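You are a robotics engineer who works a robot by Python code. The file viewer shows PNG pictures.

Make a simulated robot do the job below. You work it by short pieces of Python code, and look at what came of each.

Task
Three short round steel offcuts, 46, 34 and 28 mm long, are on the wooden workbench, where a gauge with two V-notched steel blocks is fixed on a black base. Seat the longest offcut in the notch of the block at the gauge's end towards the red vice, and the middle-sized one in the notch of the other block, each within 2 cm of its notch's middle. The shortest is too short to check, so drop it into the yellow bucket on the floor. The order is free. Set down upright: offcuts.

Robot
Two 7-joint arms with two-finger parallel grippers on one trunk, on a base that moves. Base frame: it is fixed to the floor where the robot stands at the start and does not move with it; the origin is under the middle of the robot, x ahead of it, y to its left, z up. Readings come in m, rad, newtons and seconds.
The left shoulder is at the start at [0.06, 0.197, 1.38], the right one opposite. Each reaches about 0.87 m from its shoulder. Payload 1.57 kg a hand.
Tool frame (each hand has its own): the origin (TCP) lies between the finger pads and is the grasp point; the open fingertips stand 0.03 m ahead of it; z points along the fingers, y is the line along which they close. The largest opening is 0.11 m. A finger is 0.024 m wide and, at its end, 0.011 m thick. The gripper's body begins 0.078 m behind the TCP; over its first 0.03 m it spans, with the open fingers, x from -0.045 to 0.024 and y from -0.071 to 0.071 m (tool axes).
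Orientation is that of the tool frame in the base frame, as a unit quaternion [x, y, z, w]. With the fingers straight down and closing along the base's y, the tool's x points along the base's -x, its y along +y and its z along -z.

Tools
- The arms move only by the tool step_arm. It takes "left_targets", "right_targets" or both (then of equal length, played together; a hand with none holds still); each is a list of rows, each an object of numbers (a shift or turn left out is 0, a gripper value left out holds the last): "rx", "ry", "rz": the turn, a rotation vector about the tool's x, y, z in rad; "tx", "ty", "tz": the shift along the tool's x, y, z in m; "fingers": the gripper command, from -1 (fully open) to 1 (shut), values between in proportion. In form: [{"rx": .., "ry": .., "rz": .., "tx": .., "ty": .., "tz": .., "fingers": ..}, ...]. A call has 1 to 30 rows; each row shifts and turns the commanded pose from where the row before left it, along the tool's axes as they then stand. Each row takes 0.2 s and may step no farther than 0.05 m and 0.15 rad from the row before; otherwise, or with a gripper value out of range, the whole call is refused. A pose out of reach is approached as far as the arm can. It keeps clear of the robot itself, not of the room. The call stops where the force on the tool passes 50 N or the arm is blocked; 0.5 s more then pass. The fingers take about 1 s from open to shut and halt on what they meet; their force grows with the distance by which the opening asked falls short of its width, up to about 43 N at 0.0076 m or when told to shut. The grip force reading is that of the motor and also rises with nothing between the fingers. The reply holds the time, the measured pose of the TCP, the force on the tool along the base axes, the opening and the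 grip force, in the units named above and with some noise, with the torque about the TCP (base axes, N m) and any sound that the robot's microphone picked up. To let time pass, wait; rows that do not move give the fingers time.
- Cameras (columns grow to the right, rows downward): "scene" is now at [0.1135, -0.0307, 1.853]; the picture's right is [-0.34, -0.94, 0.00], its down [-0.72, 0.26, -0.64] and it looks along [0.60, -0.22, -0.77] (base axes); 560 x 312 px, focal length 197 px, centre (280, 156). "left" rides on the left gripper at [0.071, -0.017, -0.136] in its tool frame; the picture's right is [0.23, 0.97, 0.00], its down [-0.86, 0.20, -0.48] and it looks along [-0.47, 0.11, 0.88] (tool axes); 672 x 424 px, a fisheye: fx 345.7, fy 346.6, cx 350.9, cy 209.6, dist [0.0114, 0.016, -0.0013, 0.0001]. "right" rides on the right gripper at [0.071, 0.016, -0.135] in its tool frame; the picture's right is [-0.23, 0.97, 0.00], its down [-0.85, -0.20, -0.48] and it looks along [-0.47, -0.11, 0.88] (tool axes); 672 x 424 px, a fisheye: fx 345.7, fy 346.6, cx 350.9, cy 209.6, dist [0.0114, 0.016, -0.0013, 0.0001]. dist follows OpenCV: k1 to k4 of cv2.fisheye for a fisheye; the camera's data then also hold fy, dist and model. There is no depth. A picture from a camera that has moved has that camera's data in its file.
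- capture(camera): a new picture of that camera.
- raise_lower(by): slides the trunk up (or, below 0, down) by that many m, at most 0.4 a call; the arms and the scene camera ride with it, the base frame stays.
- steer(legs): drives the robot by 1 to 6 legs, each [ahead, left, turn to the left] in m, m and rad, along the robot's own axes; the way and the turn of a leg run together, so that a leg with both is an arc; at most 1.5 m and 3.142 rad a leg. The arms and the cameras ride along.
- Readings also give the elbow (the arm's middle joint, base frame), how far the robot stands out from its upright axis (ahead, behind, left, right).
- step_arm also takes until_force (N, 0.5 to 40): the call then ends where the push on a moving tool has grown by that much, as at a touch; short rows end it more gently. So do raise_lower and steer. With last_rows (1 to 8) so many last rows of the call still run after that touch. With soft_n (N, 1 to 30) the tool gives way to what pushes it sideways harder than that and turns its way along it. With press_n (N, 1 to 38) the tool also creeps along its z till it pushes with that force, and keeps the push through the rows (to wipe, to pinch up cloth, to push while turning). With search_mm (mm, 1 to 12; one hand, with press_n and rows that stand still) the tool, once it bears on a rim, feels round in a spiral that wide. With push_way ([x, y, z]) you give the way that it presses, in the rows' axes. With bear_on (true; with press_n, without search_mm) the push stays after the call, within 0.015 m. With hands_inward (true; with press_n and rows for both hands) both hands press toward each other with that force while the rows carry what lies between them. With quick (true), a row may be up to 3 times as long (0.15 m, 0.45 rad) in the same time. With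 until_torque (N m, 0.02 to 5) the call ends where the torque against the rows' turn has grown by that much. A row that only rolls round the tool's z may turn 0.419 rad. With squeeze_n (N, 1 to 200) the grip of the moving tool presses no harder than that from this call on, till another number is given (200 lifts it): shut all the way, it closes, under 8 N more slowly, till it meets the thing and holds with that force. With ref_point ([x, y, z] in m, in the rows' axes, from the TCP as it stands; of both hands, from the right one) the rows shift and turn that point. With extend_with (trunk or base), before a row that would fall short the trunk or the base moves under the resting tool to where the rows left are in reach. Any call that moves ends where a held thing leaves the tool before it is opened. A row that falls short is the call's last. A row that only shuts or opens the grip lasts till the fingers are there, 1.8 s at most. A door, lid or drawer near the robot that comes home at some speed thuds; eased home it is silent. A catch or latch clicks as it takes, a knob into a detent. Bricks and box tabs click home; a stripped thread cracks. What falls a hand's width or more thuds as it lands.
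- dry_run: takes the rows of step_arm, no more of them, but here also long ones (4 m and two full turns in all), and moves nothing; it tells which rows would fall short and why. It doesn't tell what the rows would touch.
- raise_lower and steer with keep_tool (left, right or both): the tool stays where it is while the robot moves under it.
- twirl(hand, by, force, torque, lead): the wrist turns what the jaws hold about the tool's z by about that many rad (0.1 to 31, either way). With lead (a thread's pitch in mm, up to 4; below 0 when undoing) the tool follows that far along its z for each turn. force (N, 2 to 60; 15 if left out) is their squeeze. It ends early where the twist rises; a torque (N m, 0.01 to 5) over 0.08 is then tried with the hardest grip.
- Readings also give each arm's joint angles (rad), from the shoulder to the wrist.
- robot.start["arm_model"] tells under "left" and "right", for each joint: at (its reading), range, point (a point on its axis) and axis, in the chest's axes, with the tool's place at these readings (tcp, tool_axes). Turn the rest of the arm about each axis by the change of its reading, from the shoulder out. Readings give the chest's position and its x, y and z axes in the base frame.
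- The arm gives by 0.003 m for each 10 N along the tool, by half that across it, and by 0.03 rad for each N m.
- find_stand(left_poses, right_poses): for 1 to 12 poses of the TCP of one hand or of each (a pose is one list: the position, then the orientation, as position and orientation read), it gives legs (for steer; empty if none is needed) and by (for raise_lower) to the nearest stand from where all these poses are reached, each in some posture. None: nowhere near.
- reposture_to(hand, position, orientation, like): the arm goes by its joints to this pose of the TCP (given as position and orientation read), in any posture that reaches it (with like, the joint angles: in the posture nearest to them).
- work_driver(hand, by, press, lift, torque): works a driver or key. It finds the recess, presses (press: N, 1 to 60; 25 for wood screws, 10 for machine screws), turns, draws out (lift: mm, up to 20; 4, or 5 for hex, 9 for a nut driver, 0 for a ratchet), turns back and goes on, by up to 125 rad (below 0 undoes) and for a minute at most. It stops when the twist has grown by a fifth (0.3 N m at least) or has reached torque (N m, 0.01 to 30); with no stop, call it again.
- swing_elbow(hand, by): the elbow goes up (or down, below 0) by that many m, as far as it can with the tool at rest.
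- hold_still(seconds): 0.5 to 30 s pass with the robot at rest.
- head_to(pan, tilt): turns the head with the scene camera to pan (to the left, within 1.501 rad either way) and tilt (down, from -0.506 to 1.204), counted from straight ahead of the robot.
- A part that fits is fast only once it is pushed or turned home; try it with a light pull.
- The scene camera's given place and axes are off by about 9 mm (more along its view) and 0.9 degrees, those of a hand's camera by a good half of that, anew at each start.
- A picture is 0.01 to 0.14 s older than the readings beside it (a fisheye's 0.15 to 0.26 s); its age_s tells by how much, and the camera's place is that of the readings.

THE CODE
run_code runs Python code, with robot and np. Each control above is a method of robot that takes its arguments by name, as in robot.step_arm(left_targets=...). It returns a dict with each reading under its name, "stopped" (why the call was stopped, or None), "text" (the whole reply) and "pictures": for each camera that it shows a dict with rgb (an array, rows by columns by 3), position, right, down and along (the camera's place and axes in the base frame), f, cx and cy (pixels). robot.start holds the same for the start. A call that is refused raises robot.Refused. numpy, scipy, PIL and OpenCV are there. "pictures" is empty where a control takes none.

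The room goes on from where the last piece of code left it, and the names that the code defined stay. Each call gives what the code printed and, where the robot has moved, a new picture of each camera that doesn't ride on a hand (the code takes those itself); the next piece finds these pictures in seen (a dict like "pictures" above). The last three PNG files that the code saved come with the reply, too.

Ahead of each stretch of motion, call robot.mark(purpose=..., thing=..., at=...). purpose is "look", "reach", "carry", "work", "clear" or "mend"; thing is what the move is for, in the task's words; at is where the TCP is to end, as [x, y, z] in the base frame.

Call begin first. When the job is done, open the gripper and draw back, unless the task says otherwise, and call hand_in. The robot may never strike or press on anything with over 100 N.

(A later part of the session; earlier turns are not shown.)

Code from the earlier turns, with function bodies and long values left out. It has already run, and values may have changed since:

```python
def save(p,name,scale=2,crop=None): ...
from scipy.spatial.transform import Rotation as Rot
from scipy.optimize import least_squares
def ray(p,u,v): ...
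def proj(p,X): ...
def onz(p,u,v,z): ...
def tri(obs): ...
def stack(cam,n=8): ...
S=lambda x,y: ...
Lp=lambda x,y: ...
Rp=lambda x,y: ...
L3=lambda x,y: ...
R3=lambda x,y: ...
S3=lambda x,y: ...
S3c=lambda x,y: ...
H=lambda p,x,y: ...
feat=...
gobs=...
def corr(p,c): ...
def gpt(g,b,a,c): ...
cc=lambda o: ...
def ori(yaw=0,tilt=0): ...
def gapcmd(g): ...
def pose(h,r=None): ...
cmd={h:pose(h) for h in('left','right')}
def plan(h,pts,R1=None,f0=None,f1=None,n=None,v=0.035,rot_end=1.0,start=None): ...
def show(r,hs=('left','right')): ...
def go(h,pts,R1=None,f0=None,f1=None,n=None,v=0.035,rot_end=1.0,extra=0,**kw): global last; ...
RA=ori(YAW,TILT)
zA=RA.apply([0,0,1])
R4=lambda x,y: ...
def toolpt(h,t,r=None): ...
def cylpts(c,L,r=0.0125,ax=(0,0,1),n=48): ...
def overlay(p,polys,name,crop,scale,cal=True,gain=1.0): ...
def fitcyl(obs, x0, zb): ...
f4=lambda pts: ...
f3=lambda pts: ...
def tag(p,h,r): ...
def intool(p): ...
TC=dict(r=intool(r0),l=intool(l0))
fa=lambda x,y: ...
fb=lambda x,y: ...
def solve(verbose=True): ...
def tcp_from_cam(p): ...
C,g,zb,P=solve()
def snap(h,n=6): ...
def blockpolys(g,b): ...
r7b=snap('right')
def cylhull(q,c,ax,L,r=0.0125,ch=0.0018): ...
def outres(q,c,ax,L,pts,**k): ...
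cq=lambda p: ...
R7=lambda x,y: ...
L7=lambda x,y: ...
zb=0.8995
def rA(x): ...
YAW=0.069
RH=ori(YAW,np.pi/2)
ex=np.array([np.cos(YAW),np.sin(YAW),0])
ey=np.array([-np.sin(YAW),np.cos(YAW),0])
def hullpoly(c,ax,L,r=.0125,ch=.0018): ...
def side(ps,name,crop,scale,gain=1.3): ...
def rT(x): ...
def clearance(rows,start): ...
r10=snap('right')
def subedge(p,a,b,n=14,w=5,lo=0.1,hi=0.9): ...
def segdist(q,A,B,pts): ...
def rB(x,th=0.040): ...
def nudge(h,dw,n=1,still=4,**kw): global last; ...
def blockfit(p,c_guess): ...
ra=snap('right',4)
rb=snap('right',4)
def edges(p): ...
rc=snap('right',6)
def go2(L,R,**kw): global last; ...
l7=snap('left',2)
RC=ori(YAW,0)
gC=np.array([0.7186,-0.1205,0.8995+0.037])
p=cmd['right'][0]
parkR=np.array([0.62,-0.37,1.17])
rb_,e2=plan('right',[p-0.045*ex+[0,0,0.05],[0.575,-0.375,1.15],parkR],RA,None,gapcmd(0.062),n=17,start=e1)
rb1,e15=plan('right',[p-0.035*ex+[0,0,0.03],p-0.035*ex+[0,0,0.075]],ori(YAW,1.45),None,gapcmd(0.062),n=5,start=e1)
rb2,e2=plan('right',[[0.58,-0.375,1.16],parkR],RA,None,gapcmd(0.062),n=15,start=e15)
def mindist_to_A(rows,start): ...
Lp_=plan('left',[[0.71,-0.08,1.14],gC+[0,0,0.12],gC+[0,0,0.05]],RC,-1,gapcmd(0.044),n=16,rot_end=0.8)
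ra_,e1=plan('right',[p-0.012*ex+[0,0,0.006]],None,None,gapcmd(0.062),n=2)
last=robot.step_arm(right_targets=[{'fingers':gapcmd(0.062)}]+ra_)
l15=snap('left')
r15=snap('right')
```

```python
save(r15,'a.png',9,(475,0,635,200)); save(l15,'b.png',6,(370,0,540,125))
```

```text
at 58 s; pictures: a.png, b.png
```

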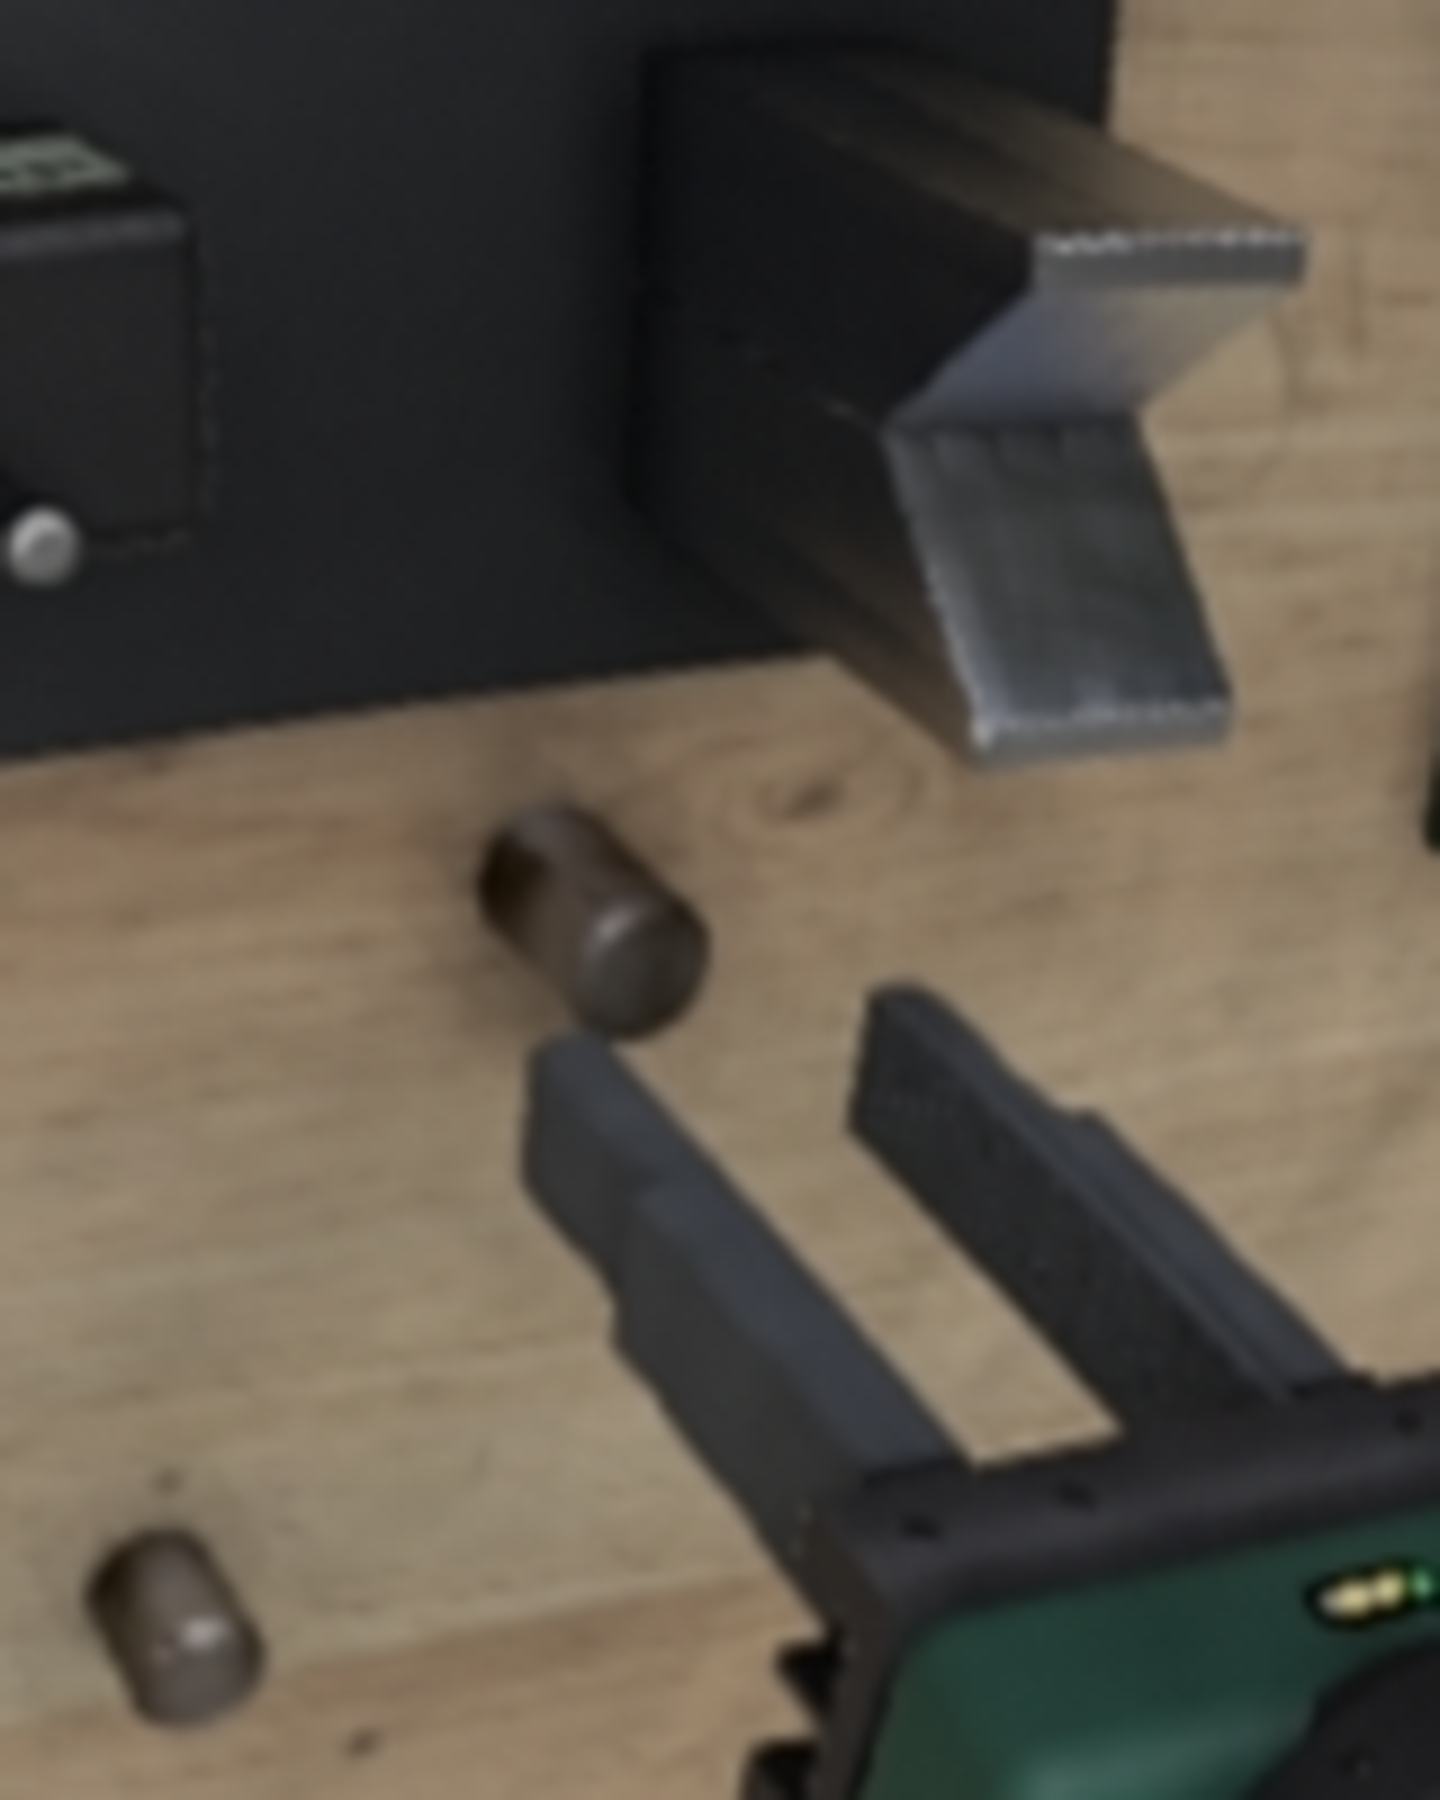

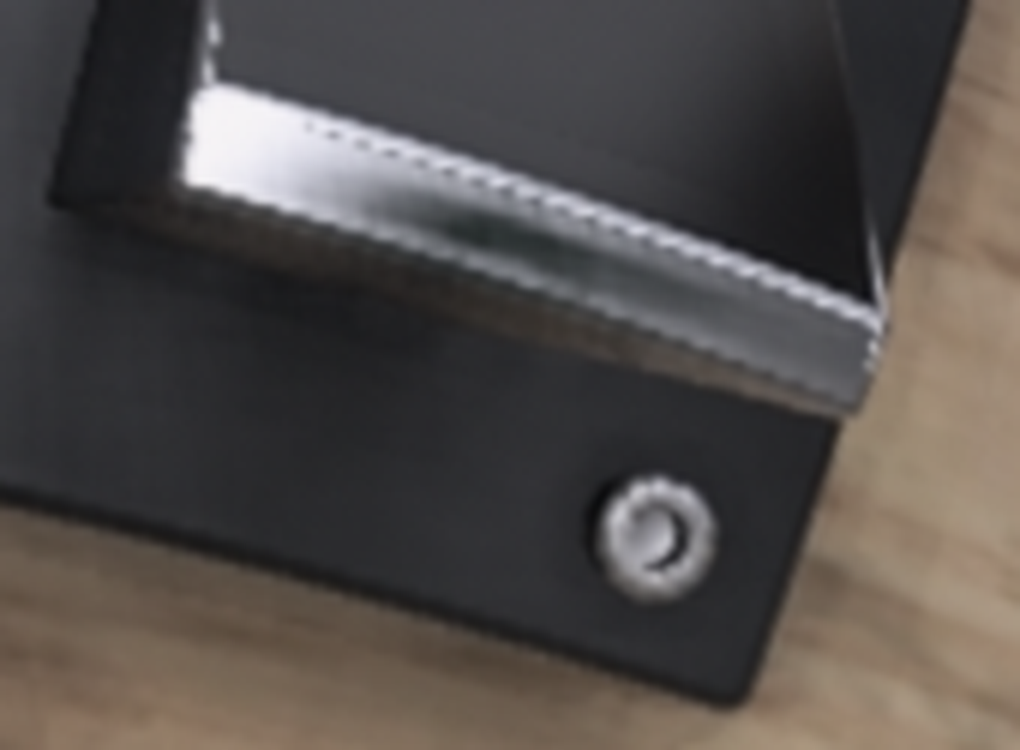

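```python
R15=lambda x,y:(r15,475+x/9,y/9); L15=lambda x,y:(l15,370+x/6,y/6)
gobs+=[(1,-1,-1,R15(1038,238)),(1,1,-1,R15(1308,231)),(1,-1,0,R15(884,428)),(1,1,0,R15(1137,414)),(1,-1,1,R15(976,770)),(1,1,1,R15(1228,741)),
       (1,-1,1,L15(181,184)),(1,1,1,L15(860,414)),(-1,-1,-1,(r10,298.5,175.3)),(-1,1,-1,(r10,391.9,155.7))]
feat['screwL'].append(L15(657,538)); feat['tip'].append(R15(44,546)); feat['screwR'].append(H(r15,583,70))
feat['knot4']+=[H(r15,788,340),H(l15,177,377),H(r7b,515,238)]; feat['knot7']+=[H(r15,773,266),H(l15,163,232),H(r7b,469,132)]
feat['knot6']+=[R15(362,1742),H(r7b,896,312)]
feat['knot8']=[L3(825,652),R15(815,797),(l15,250+903/5,80+365/5)]
gold=g.copy(); Cold=dict(C)
C,g,zb,P=solve(); print(C,g,zb); print('R notch',gpt(g,-1,0,0),'L notch',gpt(g,1,0,0))
pc=[R15(*p)[1:] for p in[(476,880),(495,830),(550,802),(595,815),(650,870),(700,915),(710,960),(685,1015),(630,1042),(530,965),(485,915)]]
pb=[R15(*p)[1:] for p in[(85,1600),(110,1552),(165,1528),(210,1545),(265,1650),(245,1700),(180,1728),(135,1705),(105,1650)]]
pc2=[(250+x/5,80+y/5) for x,y in[(533,225),(470,255),(436,310),(427,395),(460,470),(530,498),(605,470),(645,395),(628,300),(590,245)]]
s=least_squares(lambda x:outres(cq(r15),[x[0],x[1],zb+x[2]/2],[0,0,1],x[2],pc,r=x[3])+outres(cq(l15),[x[0],x[1],zb+x[2]/2],[0,0,1],x[2],pc2,r=x[3]),[0.72,-0.12,0.034,.012],x_scale=.001); print('C',s.x,np.round(s.fun,1)); C_=s.x
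s=least_squares(lambda x:outres(cq(r15),[x[0],x[1],zb+x[2]/2],[0,0,1],x[2],pb,r=x[3]),[0.85,-0.17,0.028,.012],x_scale=.001); print('B',s.x,np.round(s.fun,1)); B_=s.x
```

```text
rms 0.6428097169880872 finger [0.011  0.0271 0.0003] [-0.1 -0.  -0.7  0.1 -0.   0.1  0.4  0.1  0.9 -0.3  0.2  1.9 -1.1 -0.1
  0.8 -0.3  0.5 -0.1 -1.2  1.1 -0.3 -0.5]
{'l': array([-0.0027, -0.0003,  0.007 ,  0.0047, -0.0022, -0.004 ]), 'r': array([-0.0045, -0.0044, -0.0119,  0.0002, -0.0024, -0.0028]), 's': array([-0.0013,  0.0007, -0.0021,  0.0022,  0.0055, -0.0007])} [ 0.6237 -0.2424  0.0692  0.2596  0.0391  0.0622  1.0088  0.9837] 0.9016955408465129
R notch [ 0.6326 -0.3719  0.9837] L notch [ 0.6147 -0.1129  0.9837]
C [ 0.7161 -0.1206  0.0352  0.0119] [-0.5 -0.7 -1.1 -0.4 -0.6 -0.2  0.2  0.8  0.7  0.1 -0.   0.4 -0.7  0.8
  0.4 -0.1 -0.4 -0.9  0.5  0.7  0.1]
B [ 0.8501 -0.1717  0.027   0.0123] [-0.  -0.  -0.   0.1 -0.1  0.1 -0.  -0.1  0.1]
at 58 s; pictures: none, as the robot has not moved
```

```python
cmd['left']=(np.array([0.7196,-0.120,0.9868]),cmd['left'][1])
gC=np.array([0.7164,-0.1205,0.938])
robot.mark(purpose='reach',thing='middle-sized offcut',at=list(map(float,gC)))
go('left',[gC+[0,0,0.02],gC],n=5,extra=1)
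last=robot.step_arm(left_targets=[{'fingers':1.0}]); show(last,('left',))
l16=snap('left',2); l16=snap('left'); print(tcp_from_cam(l16)[0],(tcp_from_cam(l16)[1]*RC.inv()).as_rotvec())
save(l16,'a.png',8,(300,130,430,260))
```

```text
t 60.2 stopped None
left [ 0.7162 -0.1207  0.9402] err [-0.2 -0.2  2.2] rot err [ 0.0001 -0.004  -0.001 ] F [-0.1, -0.4, -0.4] T [-0.01, -0.01, 0.01] gap 0.044 grip 0.0
["left joints allow a turn about the tool's z of: [4.014, 0.0]"]
t 61.0 stopped None
left [ 0.7159 -0.121   0.9406] err [-0.5 -0.5  2.6] rot err [ 0.002   0.0001 -0.001 ] F [-1.1, -0.8, -0.6] T [0.01, 0.05, -0.01] gap 0.0237 grip 43.1
["left joints allow a turn about the tool's z of: [4.014, 0.0]"]
[ 0.7147 -0.1188  0.9403] [ 0.0025 -0.0017 -0.0016]
at 61 s; pictures: scene, a.png
```

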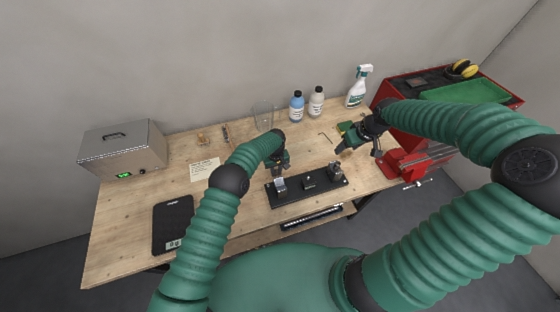

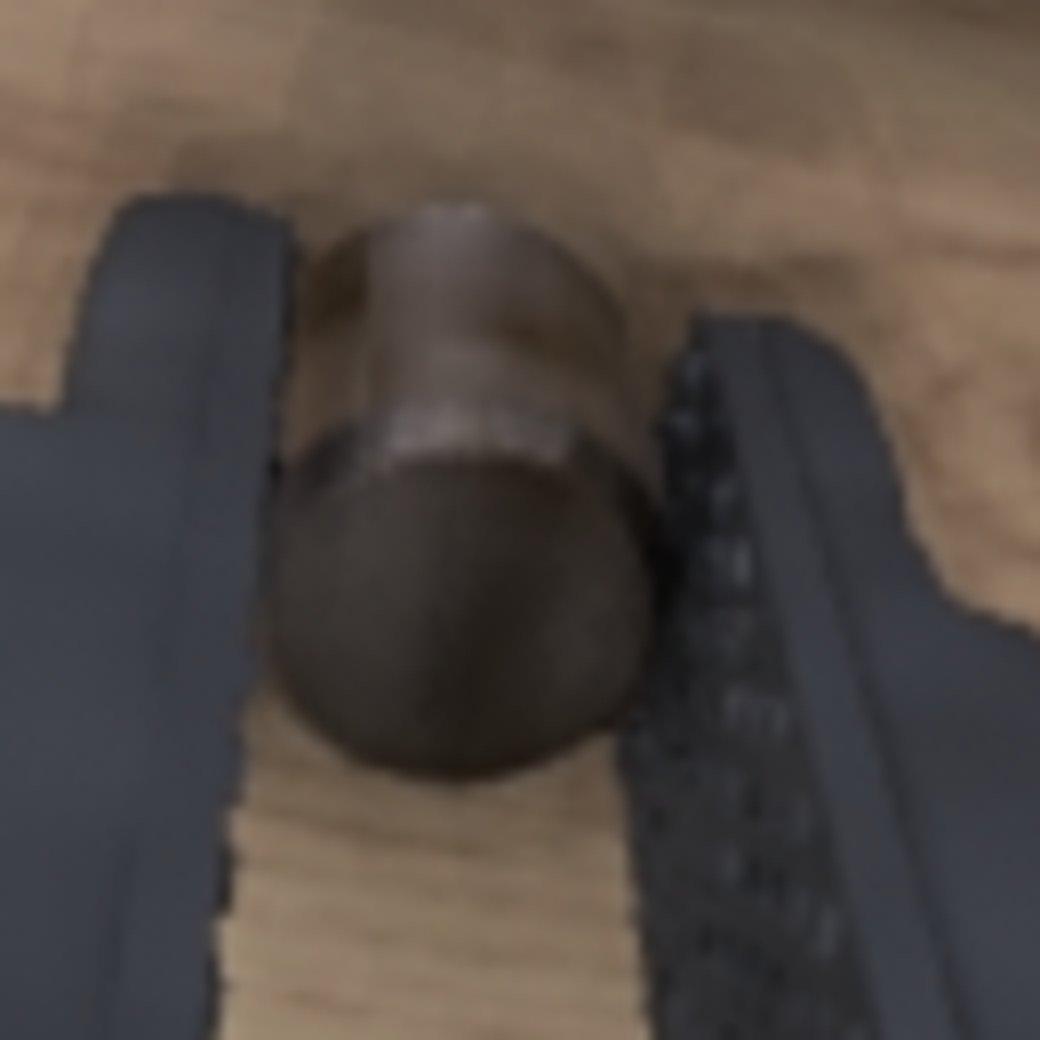

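```python
NL=gpt(g,1,0,0); cmd['left']=(np.array([0.7157,-0.1202,0.9399]),cmd['left'][1])
seatC=NL+[-0.0006,0,0.0115+0.0384]; hovC=seatC+[0,0,0.013]
ptsC=[[0.717,-0.120,1.05],[0.69,-0.118,1.115],hovC+[0,0,0.055],hovC]
rows,_=plan('left',ptsC,v=0.03); p=cmd['left'][0].copy(); tr=[]
for r in rows: p=p+cmd['left'][1].apply([r['tx'],r['ty'],r['tz']]); tr.append([p[0],p[2]-0.0385])
print(np.round(tr,3).tolist())
robot.mark(purpose='carry',thing='middle-sized offcut',at=list(map(float,seatC)))
assert all(z>1.018 for x,z in tr if 0.625<x<0.675)
go('left',ptsC,v=0.03,extra=3)
l17=snap('left',2); l17=snap('left'); r17=snap('right'); print(tcp_from_cam(l17)[0],hovC,(tcp_from_cam(l17)[1]*RC.inv()).as_rotvec())
overlay(l17,blockpolys(g,1),'a.png',(270,90,450,270),6); save(r17,'b.png',9,(540,0,672,130))
```

```text
[[0.716, 0.905], [0.716, 0.916], [0.716, 0.933], [0.715, 0.954], [0.713, 0.979], [0.709, 1.006], [0.7, 1.033], [0.682, 1.055], [0.656, 1.062], [0.633, 1.056], [0.62, 1.039], [0.615, 1.023], [0.614, 1.012], [0.614, 1.008]]
t 64.4 stopped None
left [ 0.613  -0.1128  1.0464] err [-1.0856  0.1342 -0.2363] rot err [ 0.0021 -0.0019 -0.001 ] F [0.1, 0.2, -0.5] T [0.02, 0.0, 0.0] gap 0.0237 grip 42.4
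["left joints allow a turn about the tool's z of: [4.363, 0.0]"]
[ 0.6128 -0.1122  1.0474] [ 0.6141 -0.1129  1.0466] [ 0.0014 -0.002  -0.001 ]
at 64 s; pictures: scene, a.png, b.png
```

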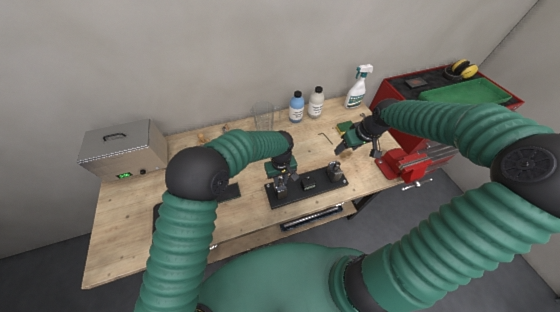

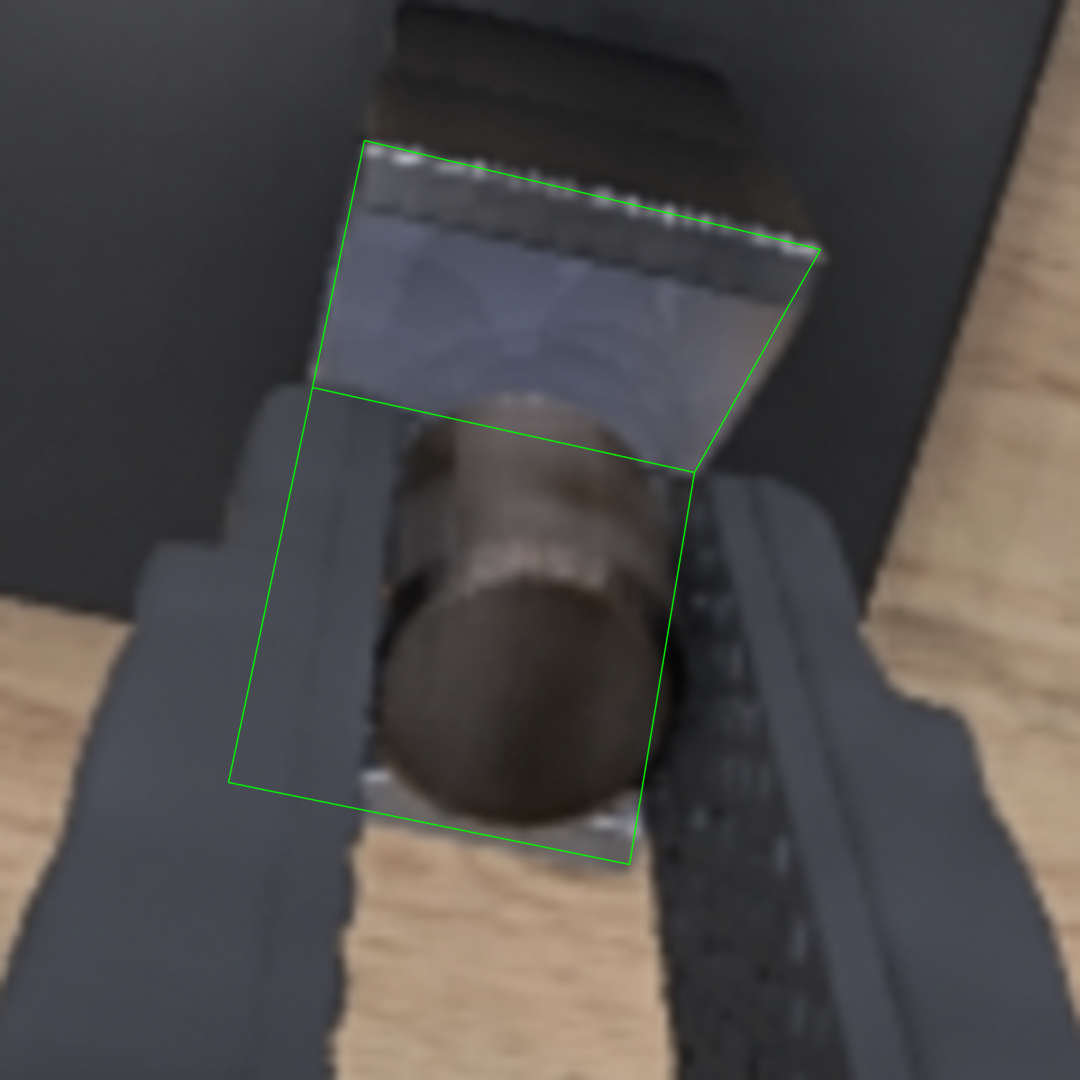

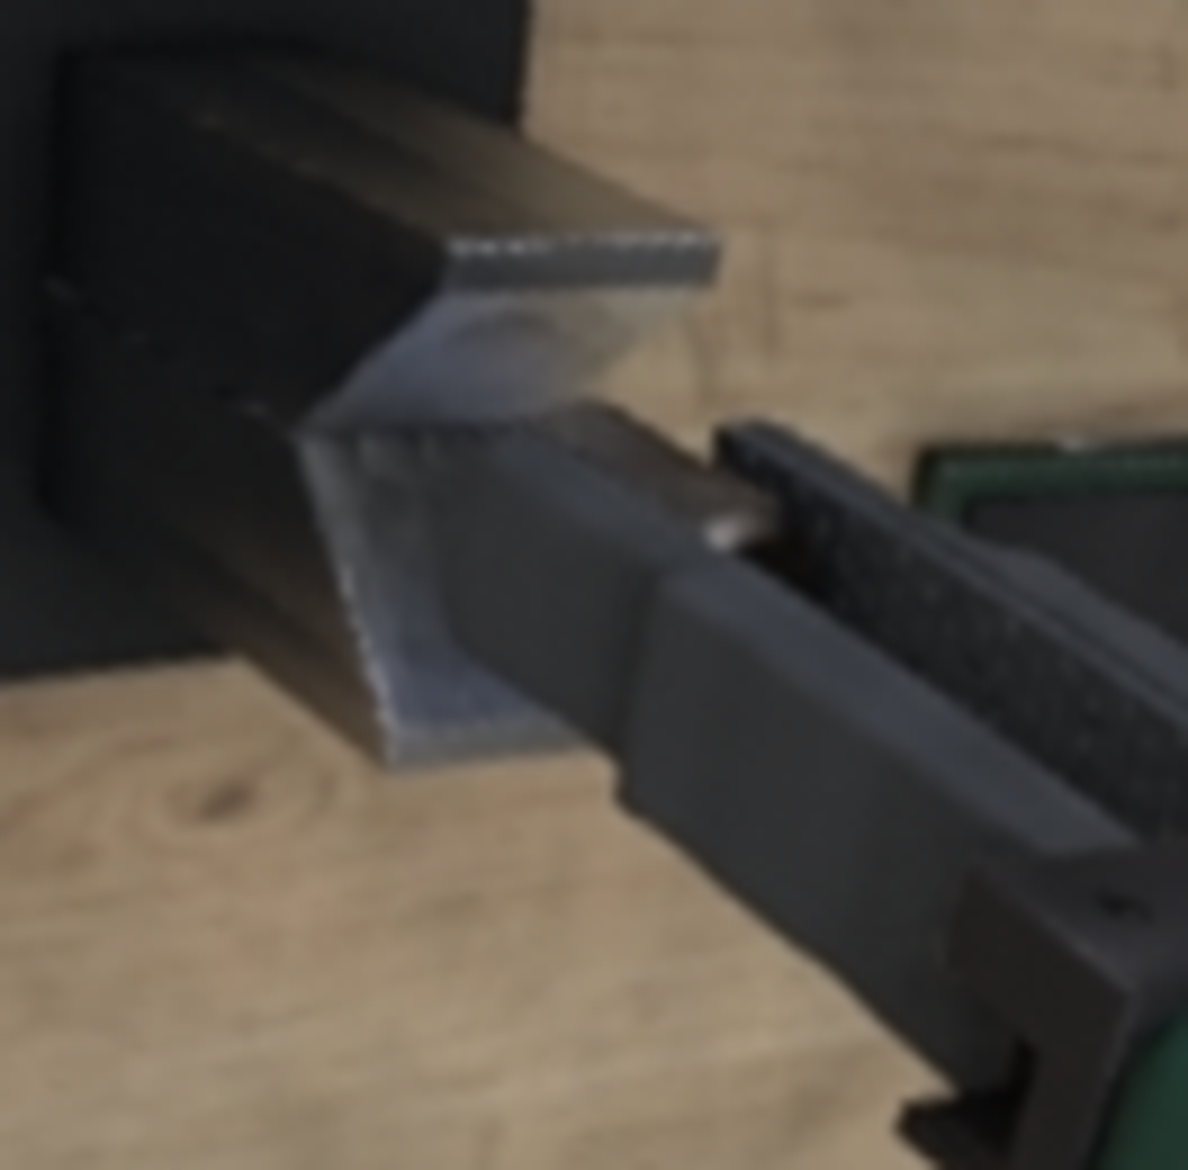

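```python
pc3=[(300+x/8,130+y/8) for x,y in[(455,201),(370,228),(310,270),(560,245),(615,305),(275,640),(330,730),(450,780),(570,745),(650,670)]]
TL=corr(TC['l'],C['l'])
s=least_squares(lambda x:outres(TL,x,[0,0,1],0.034,pc3,r=.0123)+[(x[2]-0.0215)/0.0007],[0,0,0.0215],x_scale=.001); print('C in tool',s.x,np.round(s.fun,1)); Ctool=s.x
tp,tR=tcp_from_cam(l17); base=tp+tR.apply(Ctool+[0,0,0.017])
ob=[(-1,-1,(365,146)),(1,-1,(823,253)),(1,0,(699,471)),(1,1,(632,873))]
s=least_squares(lambda d:np.concatenate([proj(cq(l17),gpt(g,1,a,c)+d)-[270+x/6,90+y/6] for a,c,(x,y) in ob]+[[d[2]/0.001]]),np.zeros(3),x_scale=.001); print(s.x,np.round(s.fun,1))
rel=base-(NL+s.x); print('base rel apex',rel@ex,rel@ey,rel[2])
```

```text
C in tool [-0.0007  0.0003  0.0226] [-0.1 -0.8 -0.3 -1.7 -1.6 -2.6 -1.   0.1 -1.1 -1.2  1.5]
[0.0002 0.0003 0.0003] [ 0.3 -0.2  0.   0.1 -0.3  0.9 -0.1 -0.8  0.3]
base rel apex -0.0013604000532168468 0.0008206832662395541 0.023737155579027336
at 64 s; pictures: none, as the robot has not moved
```

```python
Rl=cmd['left'][1]
d=Rl.inv().apply(np.array([0,0,-0.008])+0.0012*ex-0.0007*ey)
rows=[dict(tx=d[0],ty=d[1],tz=d[2])]+[dict(tz=0.0012)]*7
last=robot.step_arm(left_targets=rows,until_force=3); cmd['left']=(pose('left')[0],Rl); show(last,('left',))
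nudge('left',np.array([0,0,-0.0007]),n=1,still=5)
l18=snap('left'); r18=snap('right'); print(tcp_from_cam(l18)[0])
overlay(l18,blockpolys(g,1),'a.png',(270,90,450,270),6)
```

```text
t 66.5 stopped stopped in row 8 (left hand): the force on the tool changed by as much as was asked; the commanded pose now lies on the row's line, as far along as the tool got
left [ 0.6131 -0.114   1.0346] err [0. 0. 0.] rot err [ 0.002   0.0001 -0.001 ] F [-0.7, -0.5, -0.8] T [0.01, 0.02, 0.02] gap 0.0237 grip 42.7
["left joints allow a turn about the tool's z of: [4.363, 0.0]", "stopped in row 8 (left hand): the force on the tool changed by as much as was asked; the commanded pose now lies on the row's line, as far along as the tool got"]
t 67.8 stopped None
left [ 0.613  -0.114   1.0344] err [-0.1  0.   0.5] rot err [ 0.002   0.0001 -0.001 ] F [-1.7, 0.0, 1.1] T [-0.01, 0.0, 0.01] gap 0.0237 grip 42.8
["left joints allow a turn about the tool's z of: [4.363, 0.0]"]
[ 0.6128 -0.1118  1.0343]
at 68 s; pictures: scene, a.png
```

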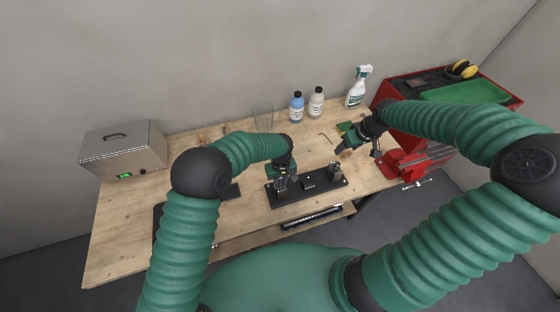

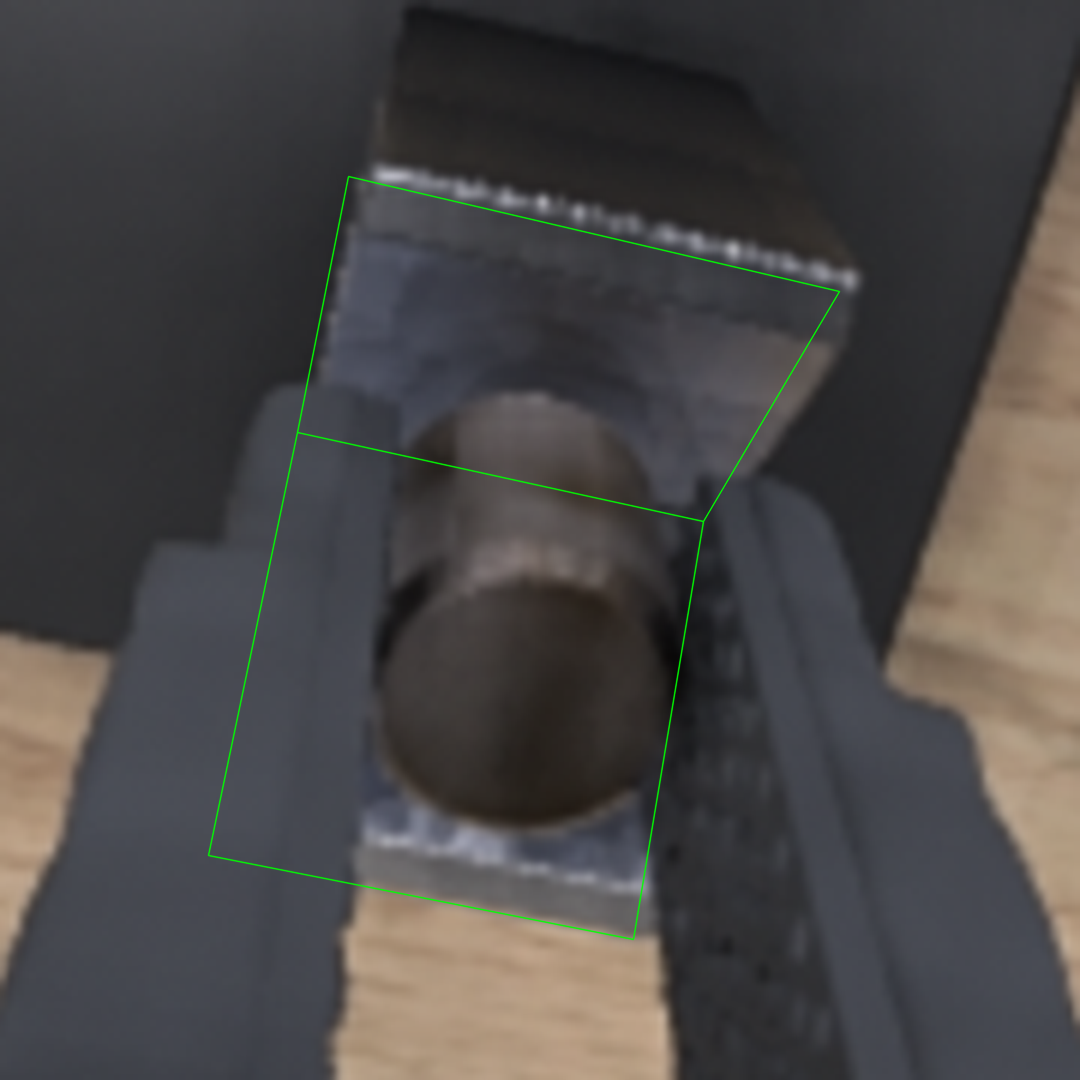

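```python
nudge('left',-0.0009*ex+[0,0,-0.0007],n=1,still=5)
l19=snap('left'); side([l18,l19],'a.png',(315,105,425,250),7,gain=1.2)
```

```text
t 69.1 stopped None
left [ 0.613  -0.114   1.0344] err [0.7979 0.0621 1.2   ] rot err [ 0.002   0.0001 -0.001 ] F [-1.6, -0.2, 1.1] T [-0.01, 0.03, -0.01] gap 0.0237 grip 43.1
["left joints allow a turn about the tool's z of: [4.363, 0.0]"]
at 69 s; pictures: scene, a.png
```

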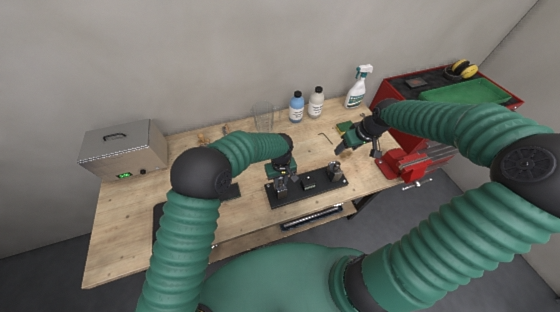

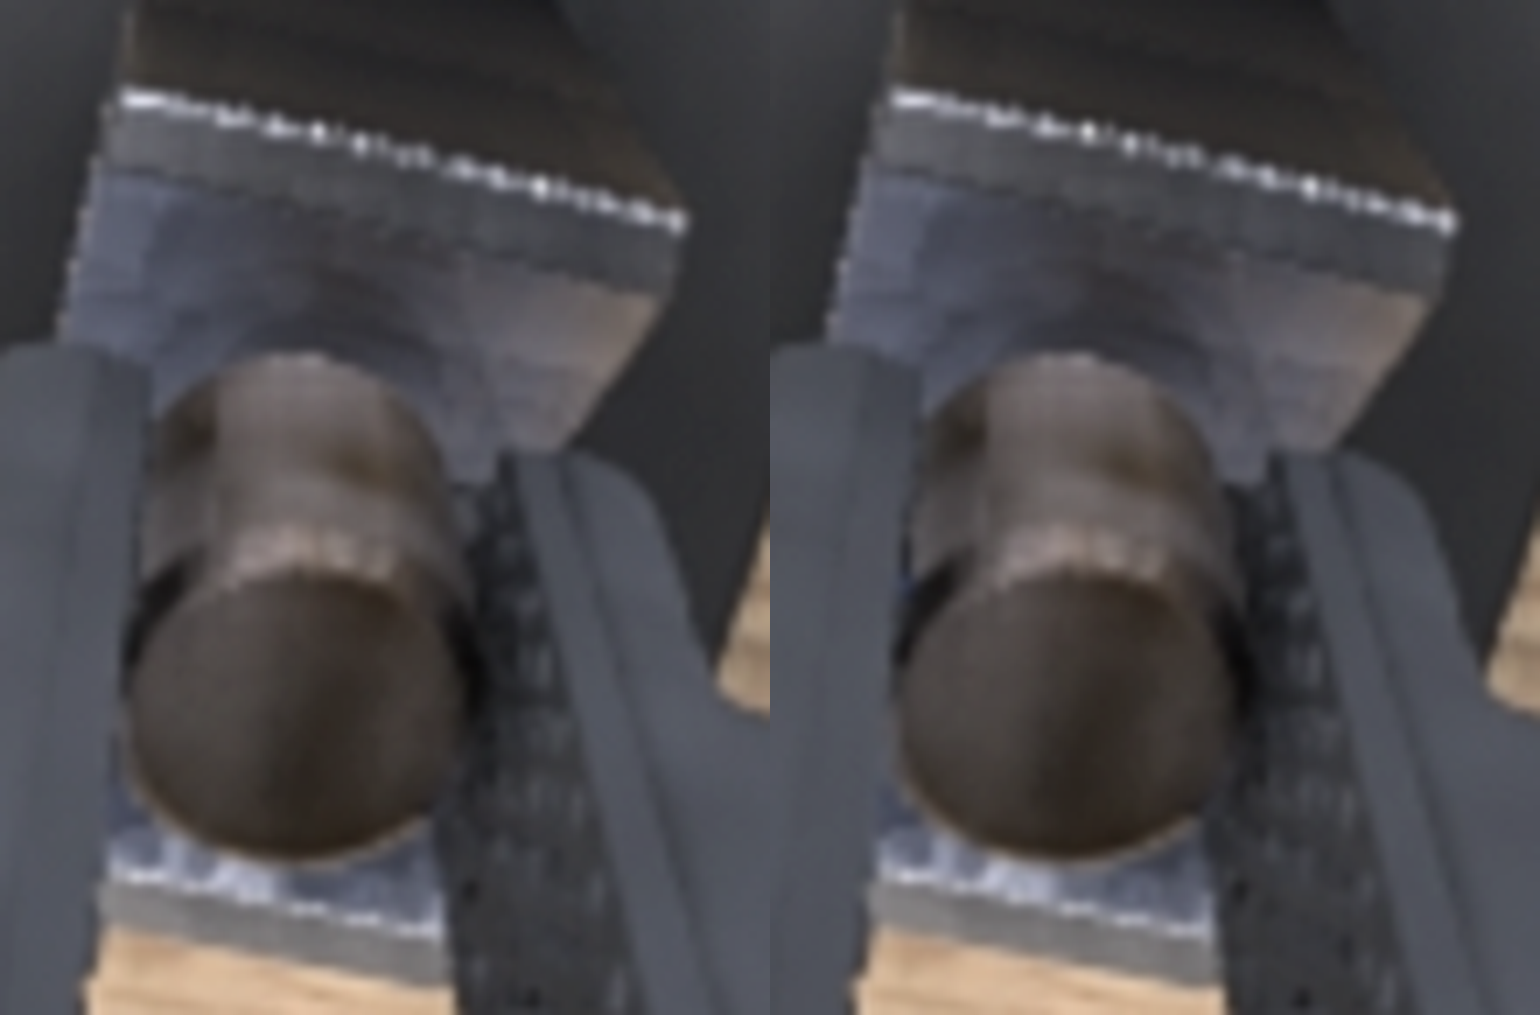

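```python
nudge('left',-0.0011*ex+[0,0,-0.0008],n=1,still=5)
l20=snap('left'); side([l19,l20],'a.png',(315,105,425,250),7,gain=1.2)
```

```text
t 70.4 stopped None
left [ 0.6128 -0.1138  1.0344] err [1.6952 0.3379 2.    ] rot err [ 0.0001 -0.004   0.001 ] F [2.7, -0.7, 4.2] T [0.03, -0.09, -0.01] gap 0.0237 grip 43.2
["left joints allow a turn about the tool's z of: [4.363, 0.0]"]
at 70 s; pictures: scene, a.png
```

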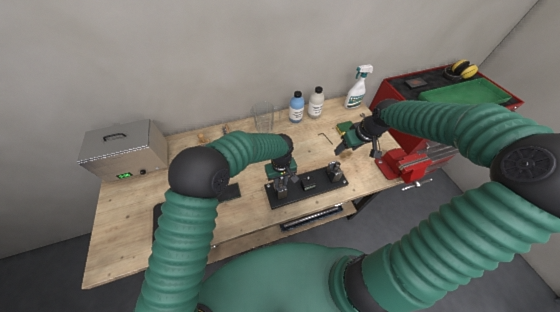

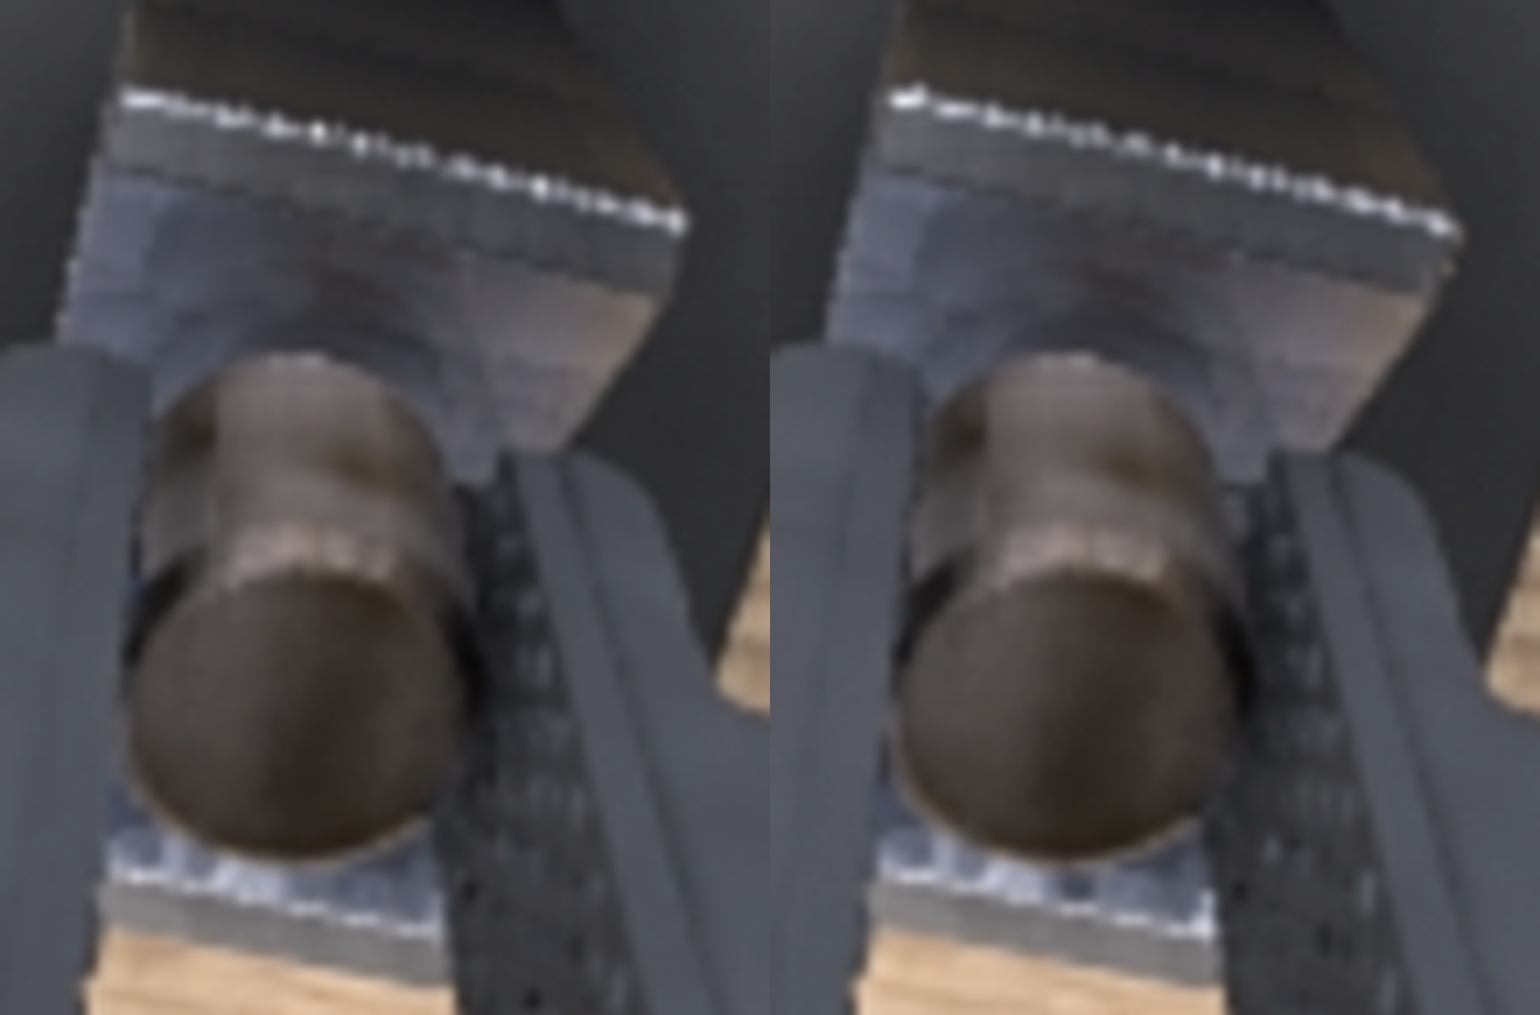

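```python
nudge('left',0.0011*ex+[0,0,0.0007],n=1,still=4)
l21=snap('left')
```

```text
t 71.5 stopped None
left [ 0.6129 -0.1136  1.0344] err [0.6979 0.4621 1.3   ] rot err [ 0.0001 -0.004   0.001 ] F [2.3, 0.6, 1.3] T [-0.06, -0.06, -0.01] gap 0.0237 grip 42.9
["left joints allow a turn about the tool's z of: [4.363, 0.0]"]
at 72 s; pictures: scene
```

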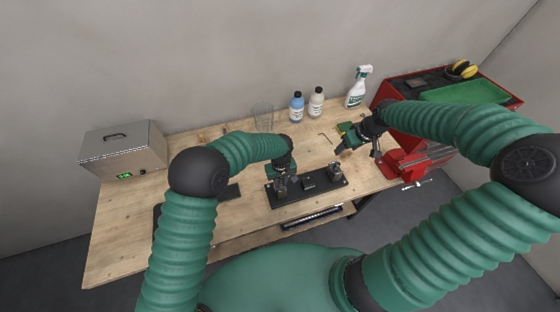

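```python
nudge('left',0.0006*ex,n=1,still=3)
l21=snap('left',3)
upC=cmd['left'][0]+[0,0,0.07]
robot.mark(purpose='clear',thing='middle-sized offcut',at=list(map(float,upC)))
last=robot.step_arm(left_targets=[{'fingers':gapcmd(0.031)}]); show(last,('left',))
la=snap('left',2); la=snap('left',4)
last=robot.hold_still(seconds=1.5)
lb=snap('left',4)
side([l21,la,lb],'a.png',(305,135,415,245),5,gain=1.5)
print(np.abs(la['rgb'][150:235,330:390].astype(float)-lb['rgb'][150:235,330:390]).mean())
```

```text
t 72.4 stopped None
left [ 0.6129 -0.1136  1.0344] err [0.0993 0.4207 1.3   ] rot err [ 0.0019  0.0021 -0.001 ] F [-0.8, -0.4, 1.4] T [-0.03, -0.01, 0.0] gap 0.0237 grip 43.0
["left joints allow a turn about the tool's z of: [4.363, 0.0]"]
t 73.0 stopped None
left [ 0.6148 -0.1138  1.0326] err [ 1.9993  0.2207 -0.5   ] rot err [ 0.0039  0.0021 -0.001 ] F [0.2, -0.1, -0.5] T [-0.02, -0.03, 0.01] gap 0.0306 grip 0.0
["left joints allow a turn about the tool's z of: [4.363, 0.0]"]
5.813986928104575
at 75 s; pictures: scene, a.png
```

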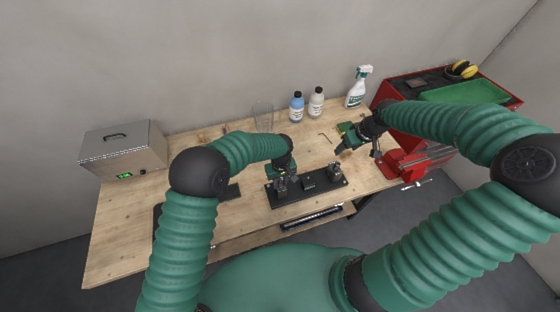

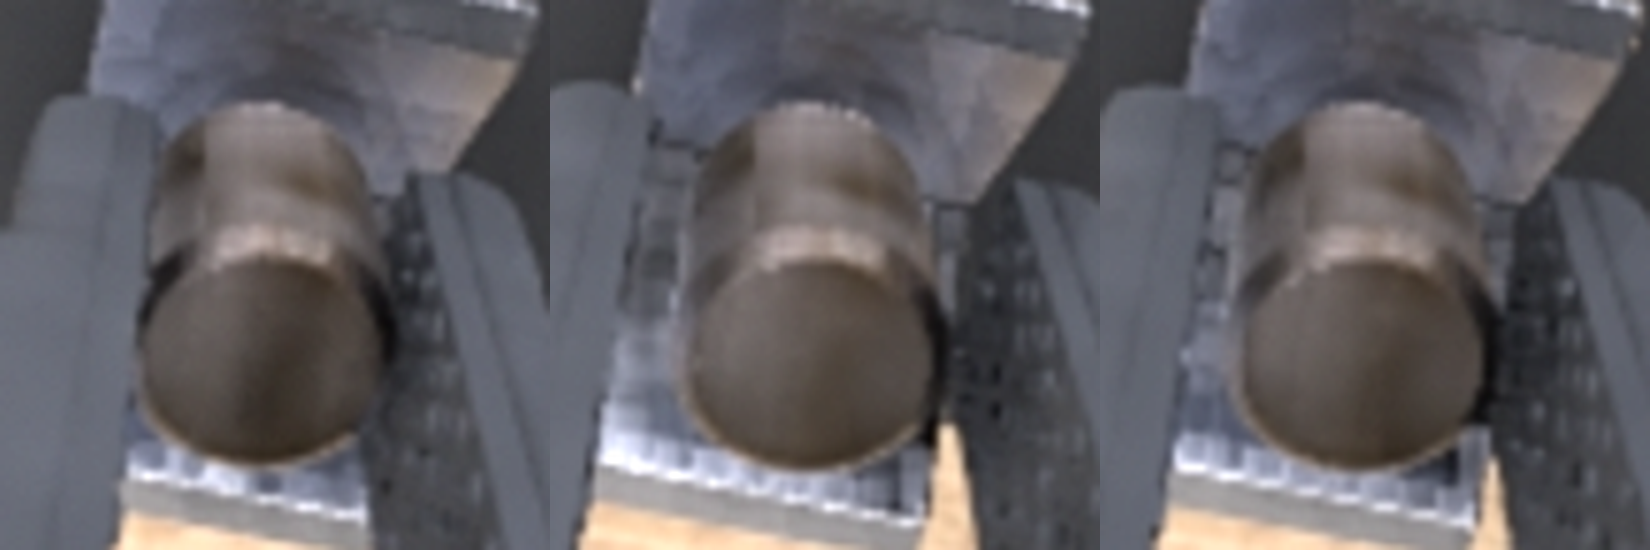

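```python
p=cmd['left'][0]; parkL=np.array([0.52,0.16,1.17])
la_,e1=plan('left',[p+[0,0,0.055]],None,None,gapcmd(0.055),n=4)
lb_,e2=plan('left',[p+[0,0,0.11],[0.58,0.0,1.17],parkL],ori(0,0),None,gapcmd(0.055),n=13,start=e1)
Lall=plan('left',[p+[0,0,0.06],p+[0,0,0.13],[0.58,0.0,1.17],parkL],None,None,gapcmd(0.055),n=17)
pp=p.copy(); tr=[]
for r in Lall[0][:8]: pp=pp+cmd['left'][1].apply([r['tx'],r['ty'],r['tz']]); tr.append(np.round(pp-p,4).tolist())
print(tr)
gB=np.array([0.8503-0.0052,-0.1722,0.937]); preB=gB-0.05*zA
Rall=plan('right',[[0.74,-0.25,1.16],preB-0.09*zA,preB],RA,None,gapcmd(0.046),n=16)
print(robot.dry_run(left_targets=Lall[0]+[{}]*4,right_targets=[{}]*5+Rall[0])['text'])
robot.mark(purpose='clear',thing='middle-sized offcut',at=list(map(float,parkL)))
last=robot.step_arm(left_targets=[{'fingers':gapcmd(0.055)}])
robot.mark(purpose='reach',thing='shortest offcut',at=list(map(float,gB)))
go2(Lall,([{}]*5+Rall[0],Rall[1]))
r22=snap('right',2); r22=snap('right'); l22=snap('left')
print(tcp_from_cam(r22)[0],preB,last['right_joint angles'])
overlay(r22,hullpoly([0.8503,-0.172,zb+.014],[0,0,1],.028),'a.png',(250,80,470,280),5,gain=1.3); save(l22,'b.png',2)
```

```text
[[-0.0, 0.0, 0.0039], [-0.0, 0.0, 0.0148], [-0.0001, 0.0002, 0.0318], [-0.0003, 0.0012, 0.054], [-0.0015, 0.0053, 0.0801], [-0.0054, 0.0189, 0.106], [-0.013, 0.0451, 0.1224], [-0.0227, 0.0763, 0.1298]]
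every row is in reach
t 80.7 stopped None
left [0.521  0.1596 1.1698] err [ 1.  -0.4 -0.2] rot err [ 0.0039  0.0021 -0.001 ] F [0.6, 0.5, -0.2] T [0.0, 0.02, -0.01] gap 0.0548 grip 0.1
right [ 0.8321 -0.1751  0.9857] err [ 0.7462 -1.9086  0.6369] rot err [ 0.0023 -0.0039 -0.001 ] F [-0.4, 0.5, 0.0] T [-0.03, 0.0, 0.01] gap 0.0458 grip 0.0
["left joints allow a turn about the tool's z of: [3.142, -2.793]", "right joints allow a turn about the tool's z of: [3.491, -3.491]"]
[ 0.8313 -0.1748  0.9863] [ 0.8314 -0.1732  0.9851] [0.253, 1.141, 0.499, 1.243, -0.724, 0.63, 0.393]
at 81 s; pictures: scene, a.png, b.png
```

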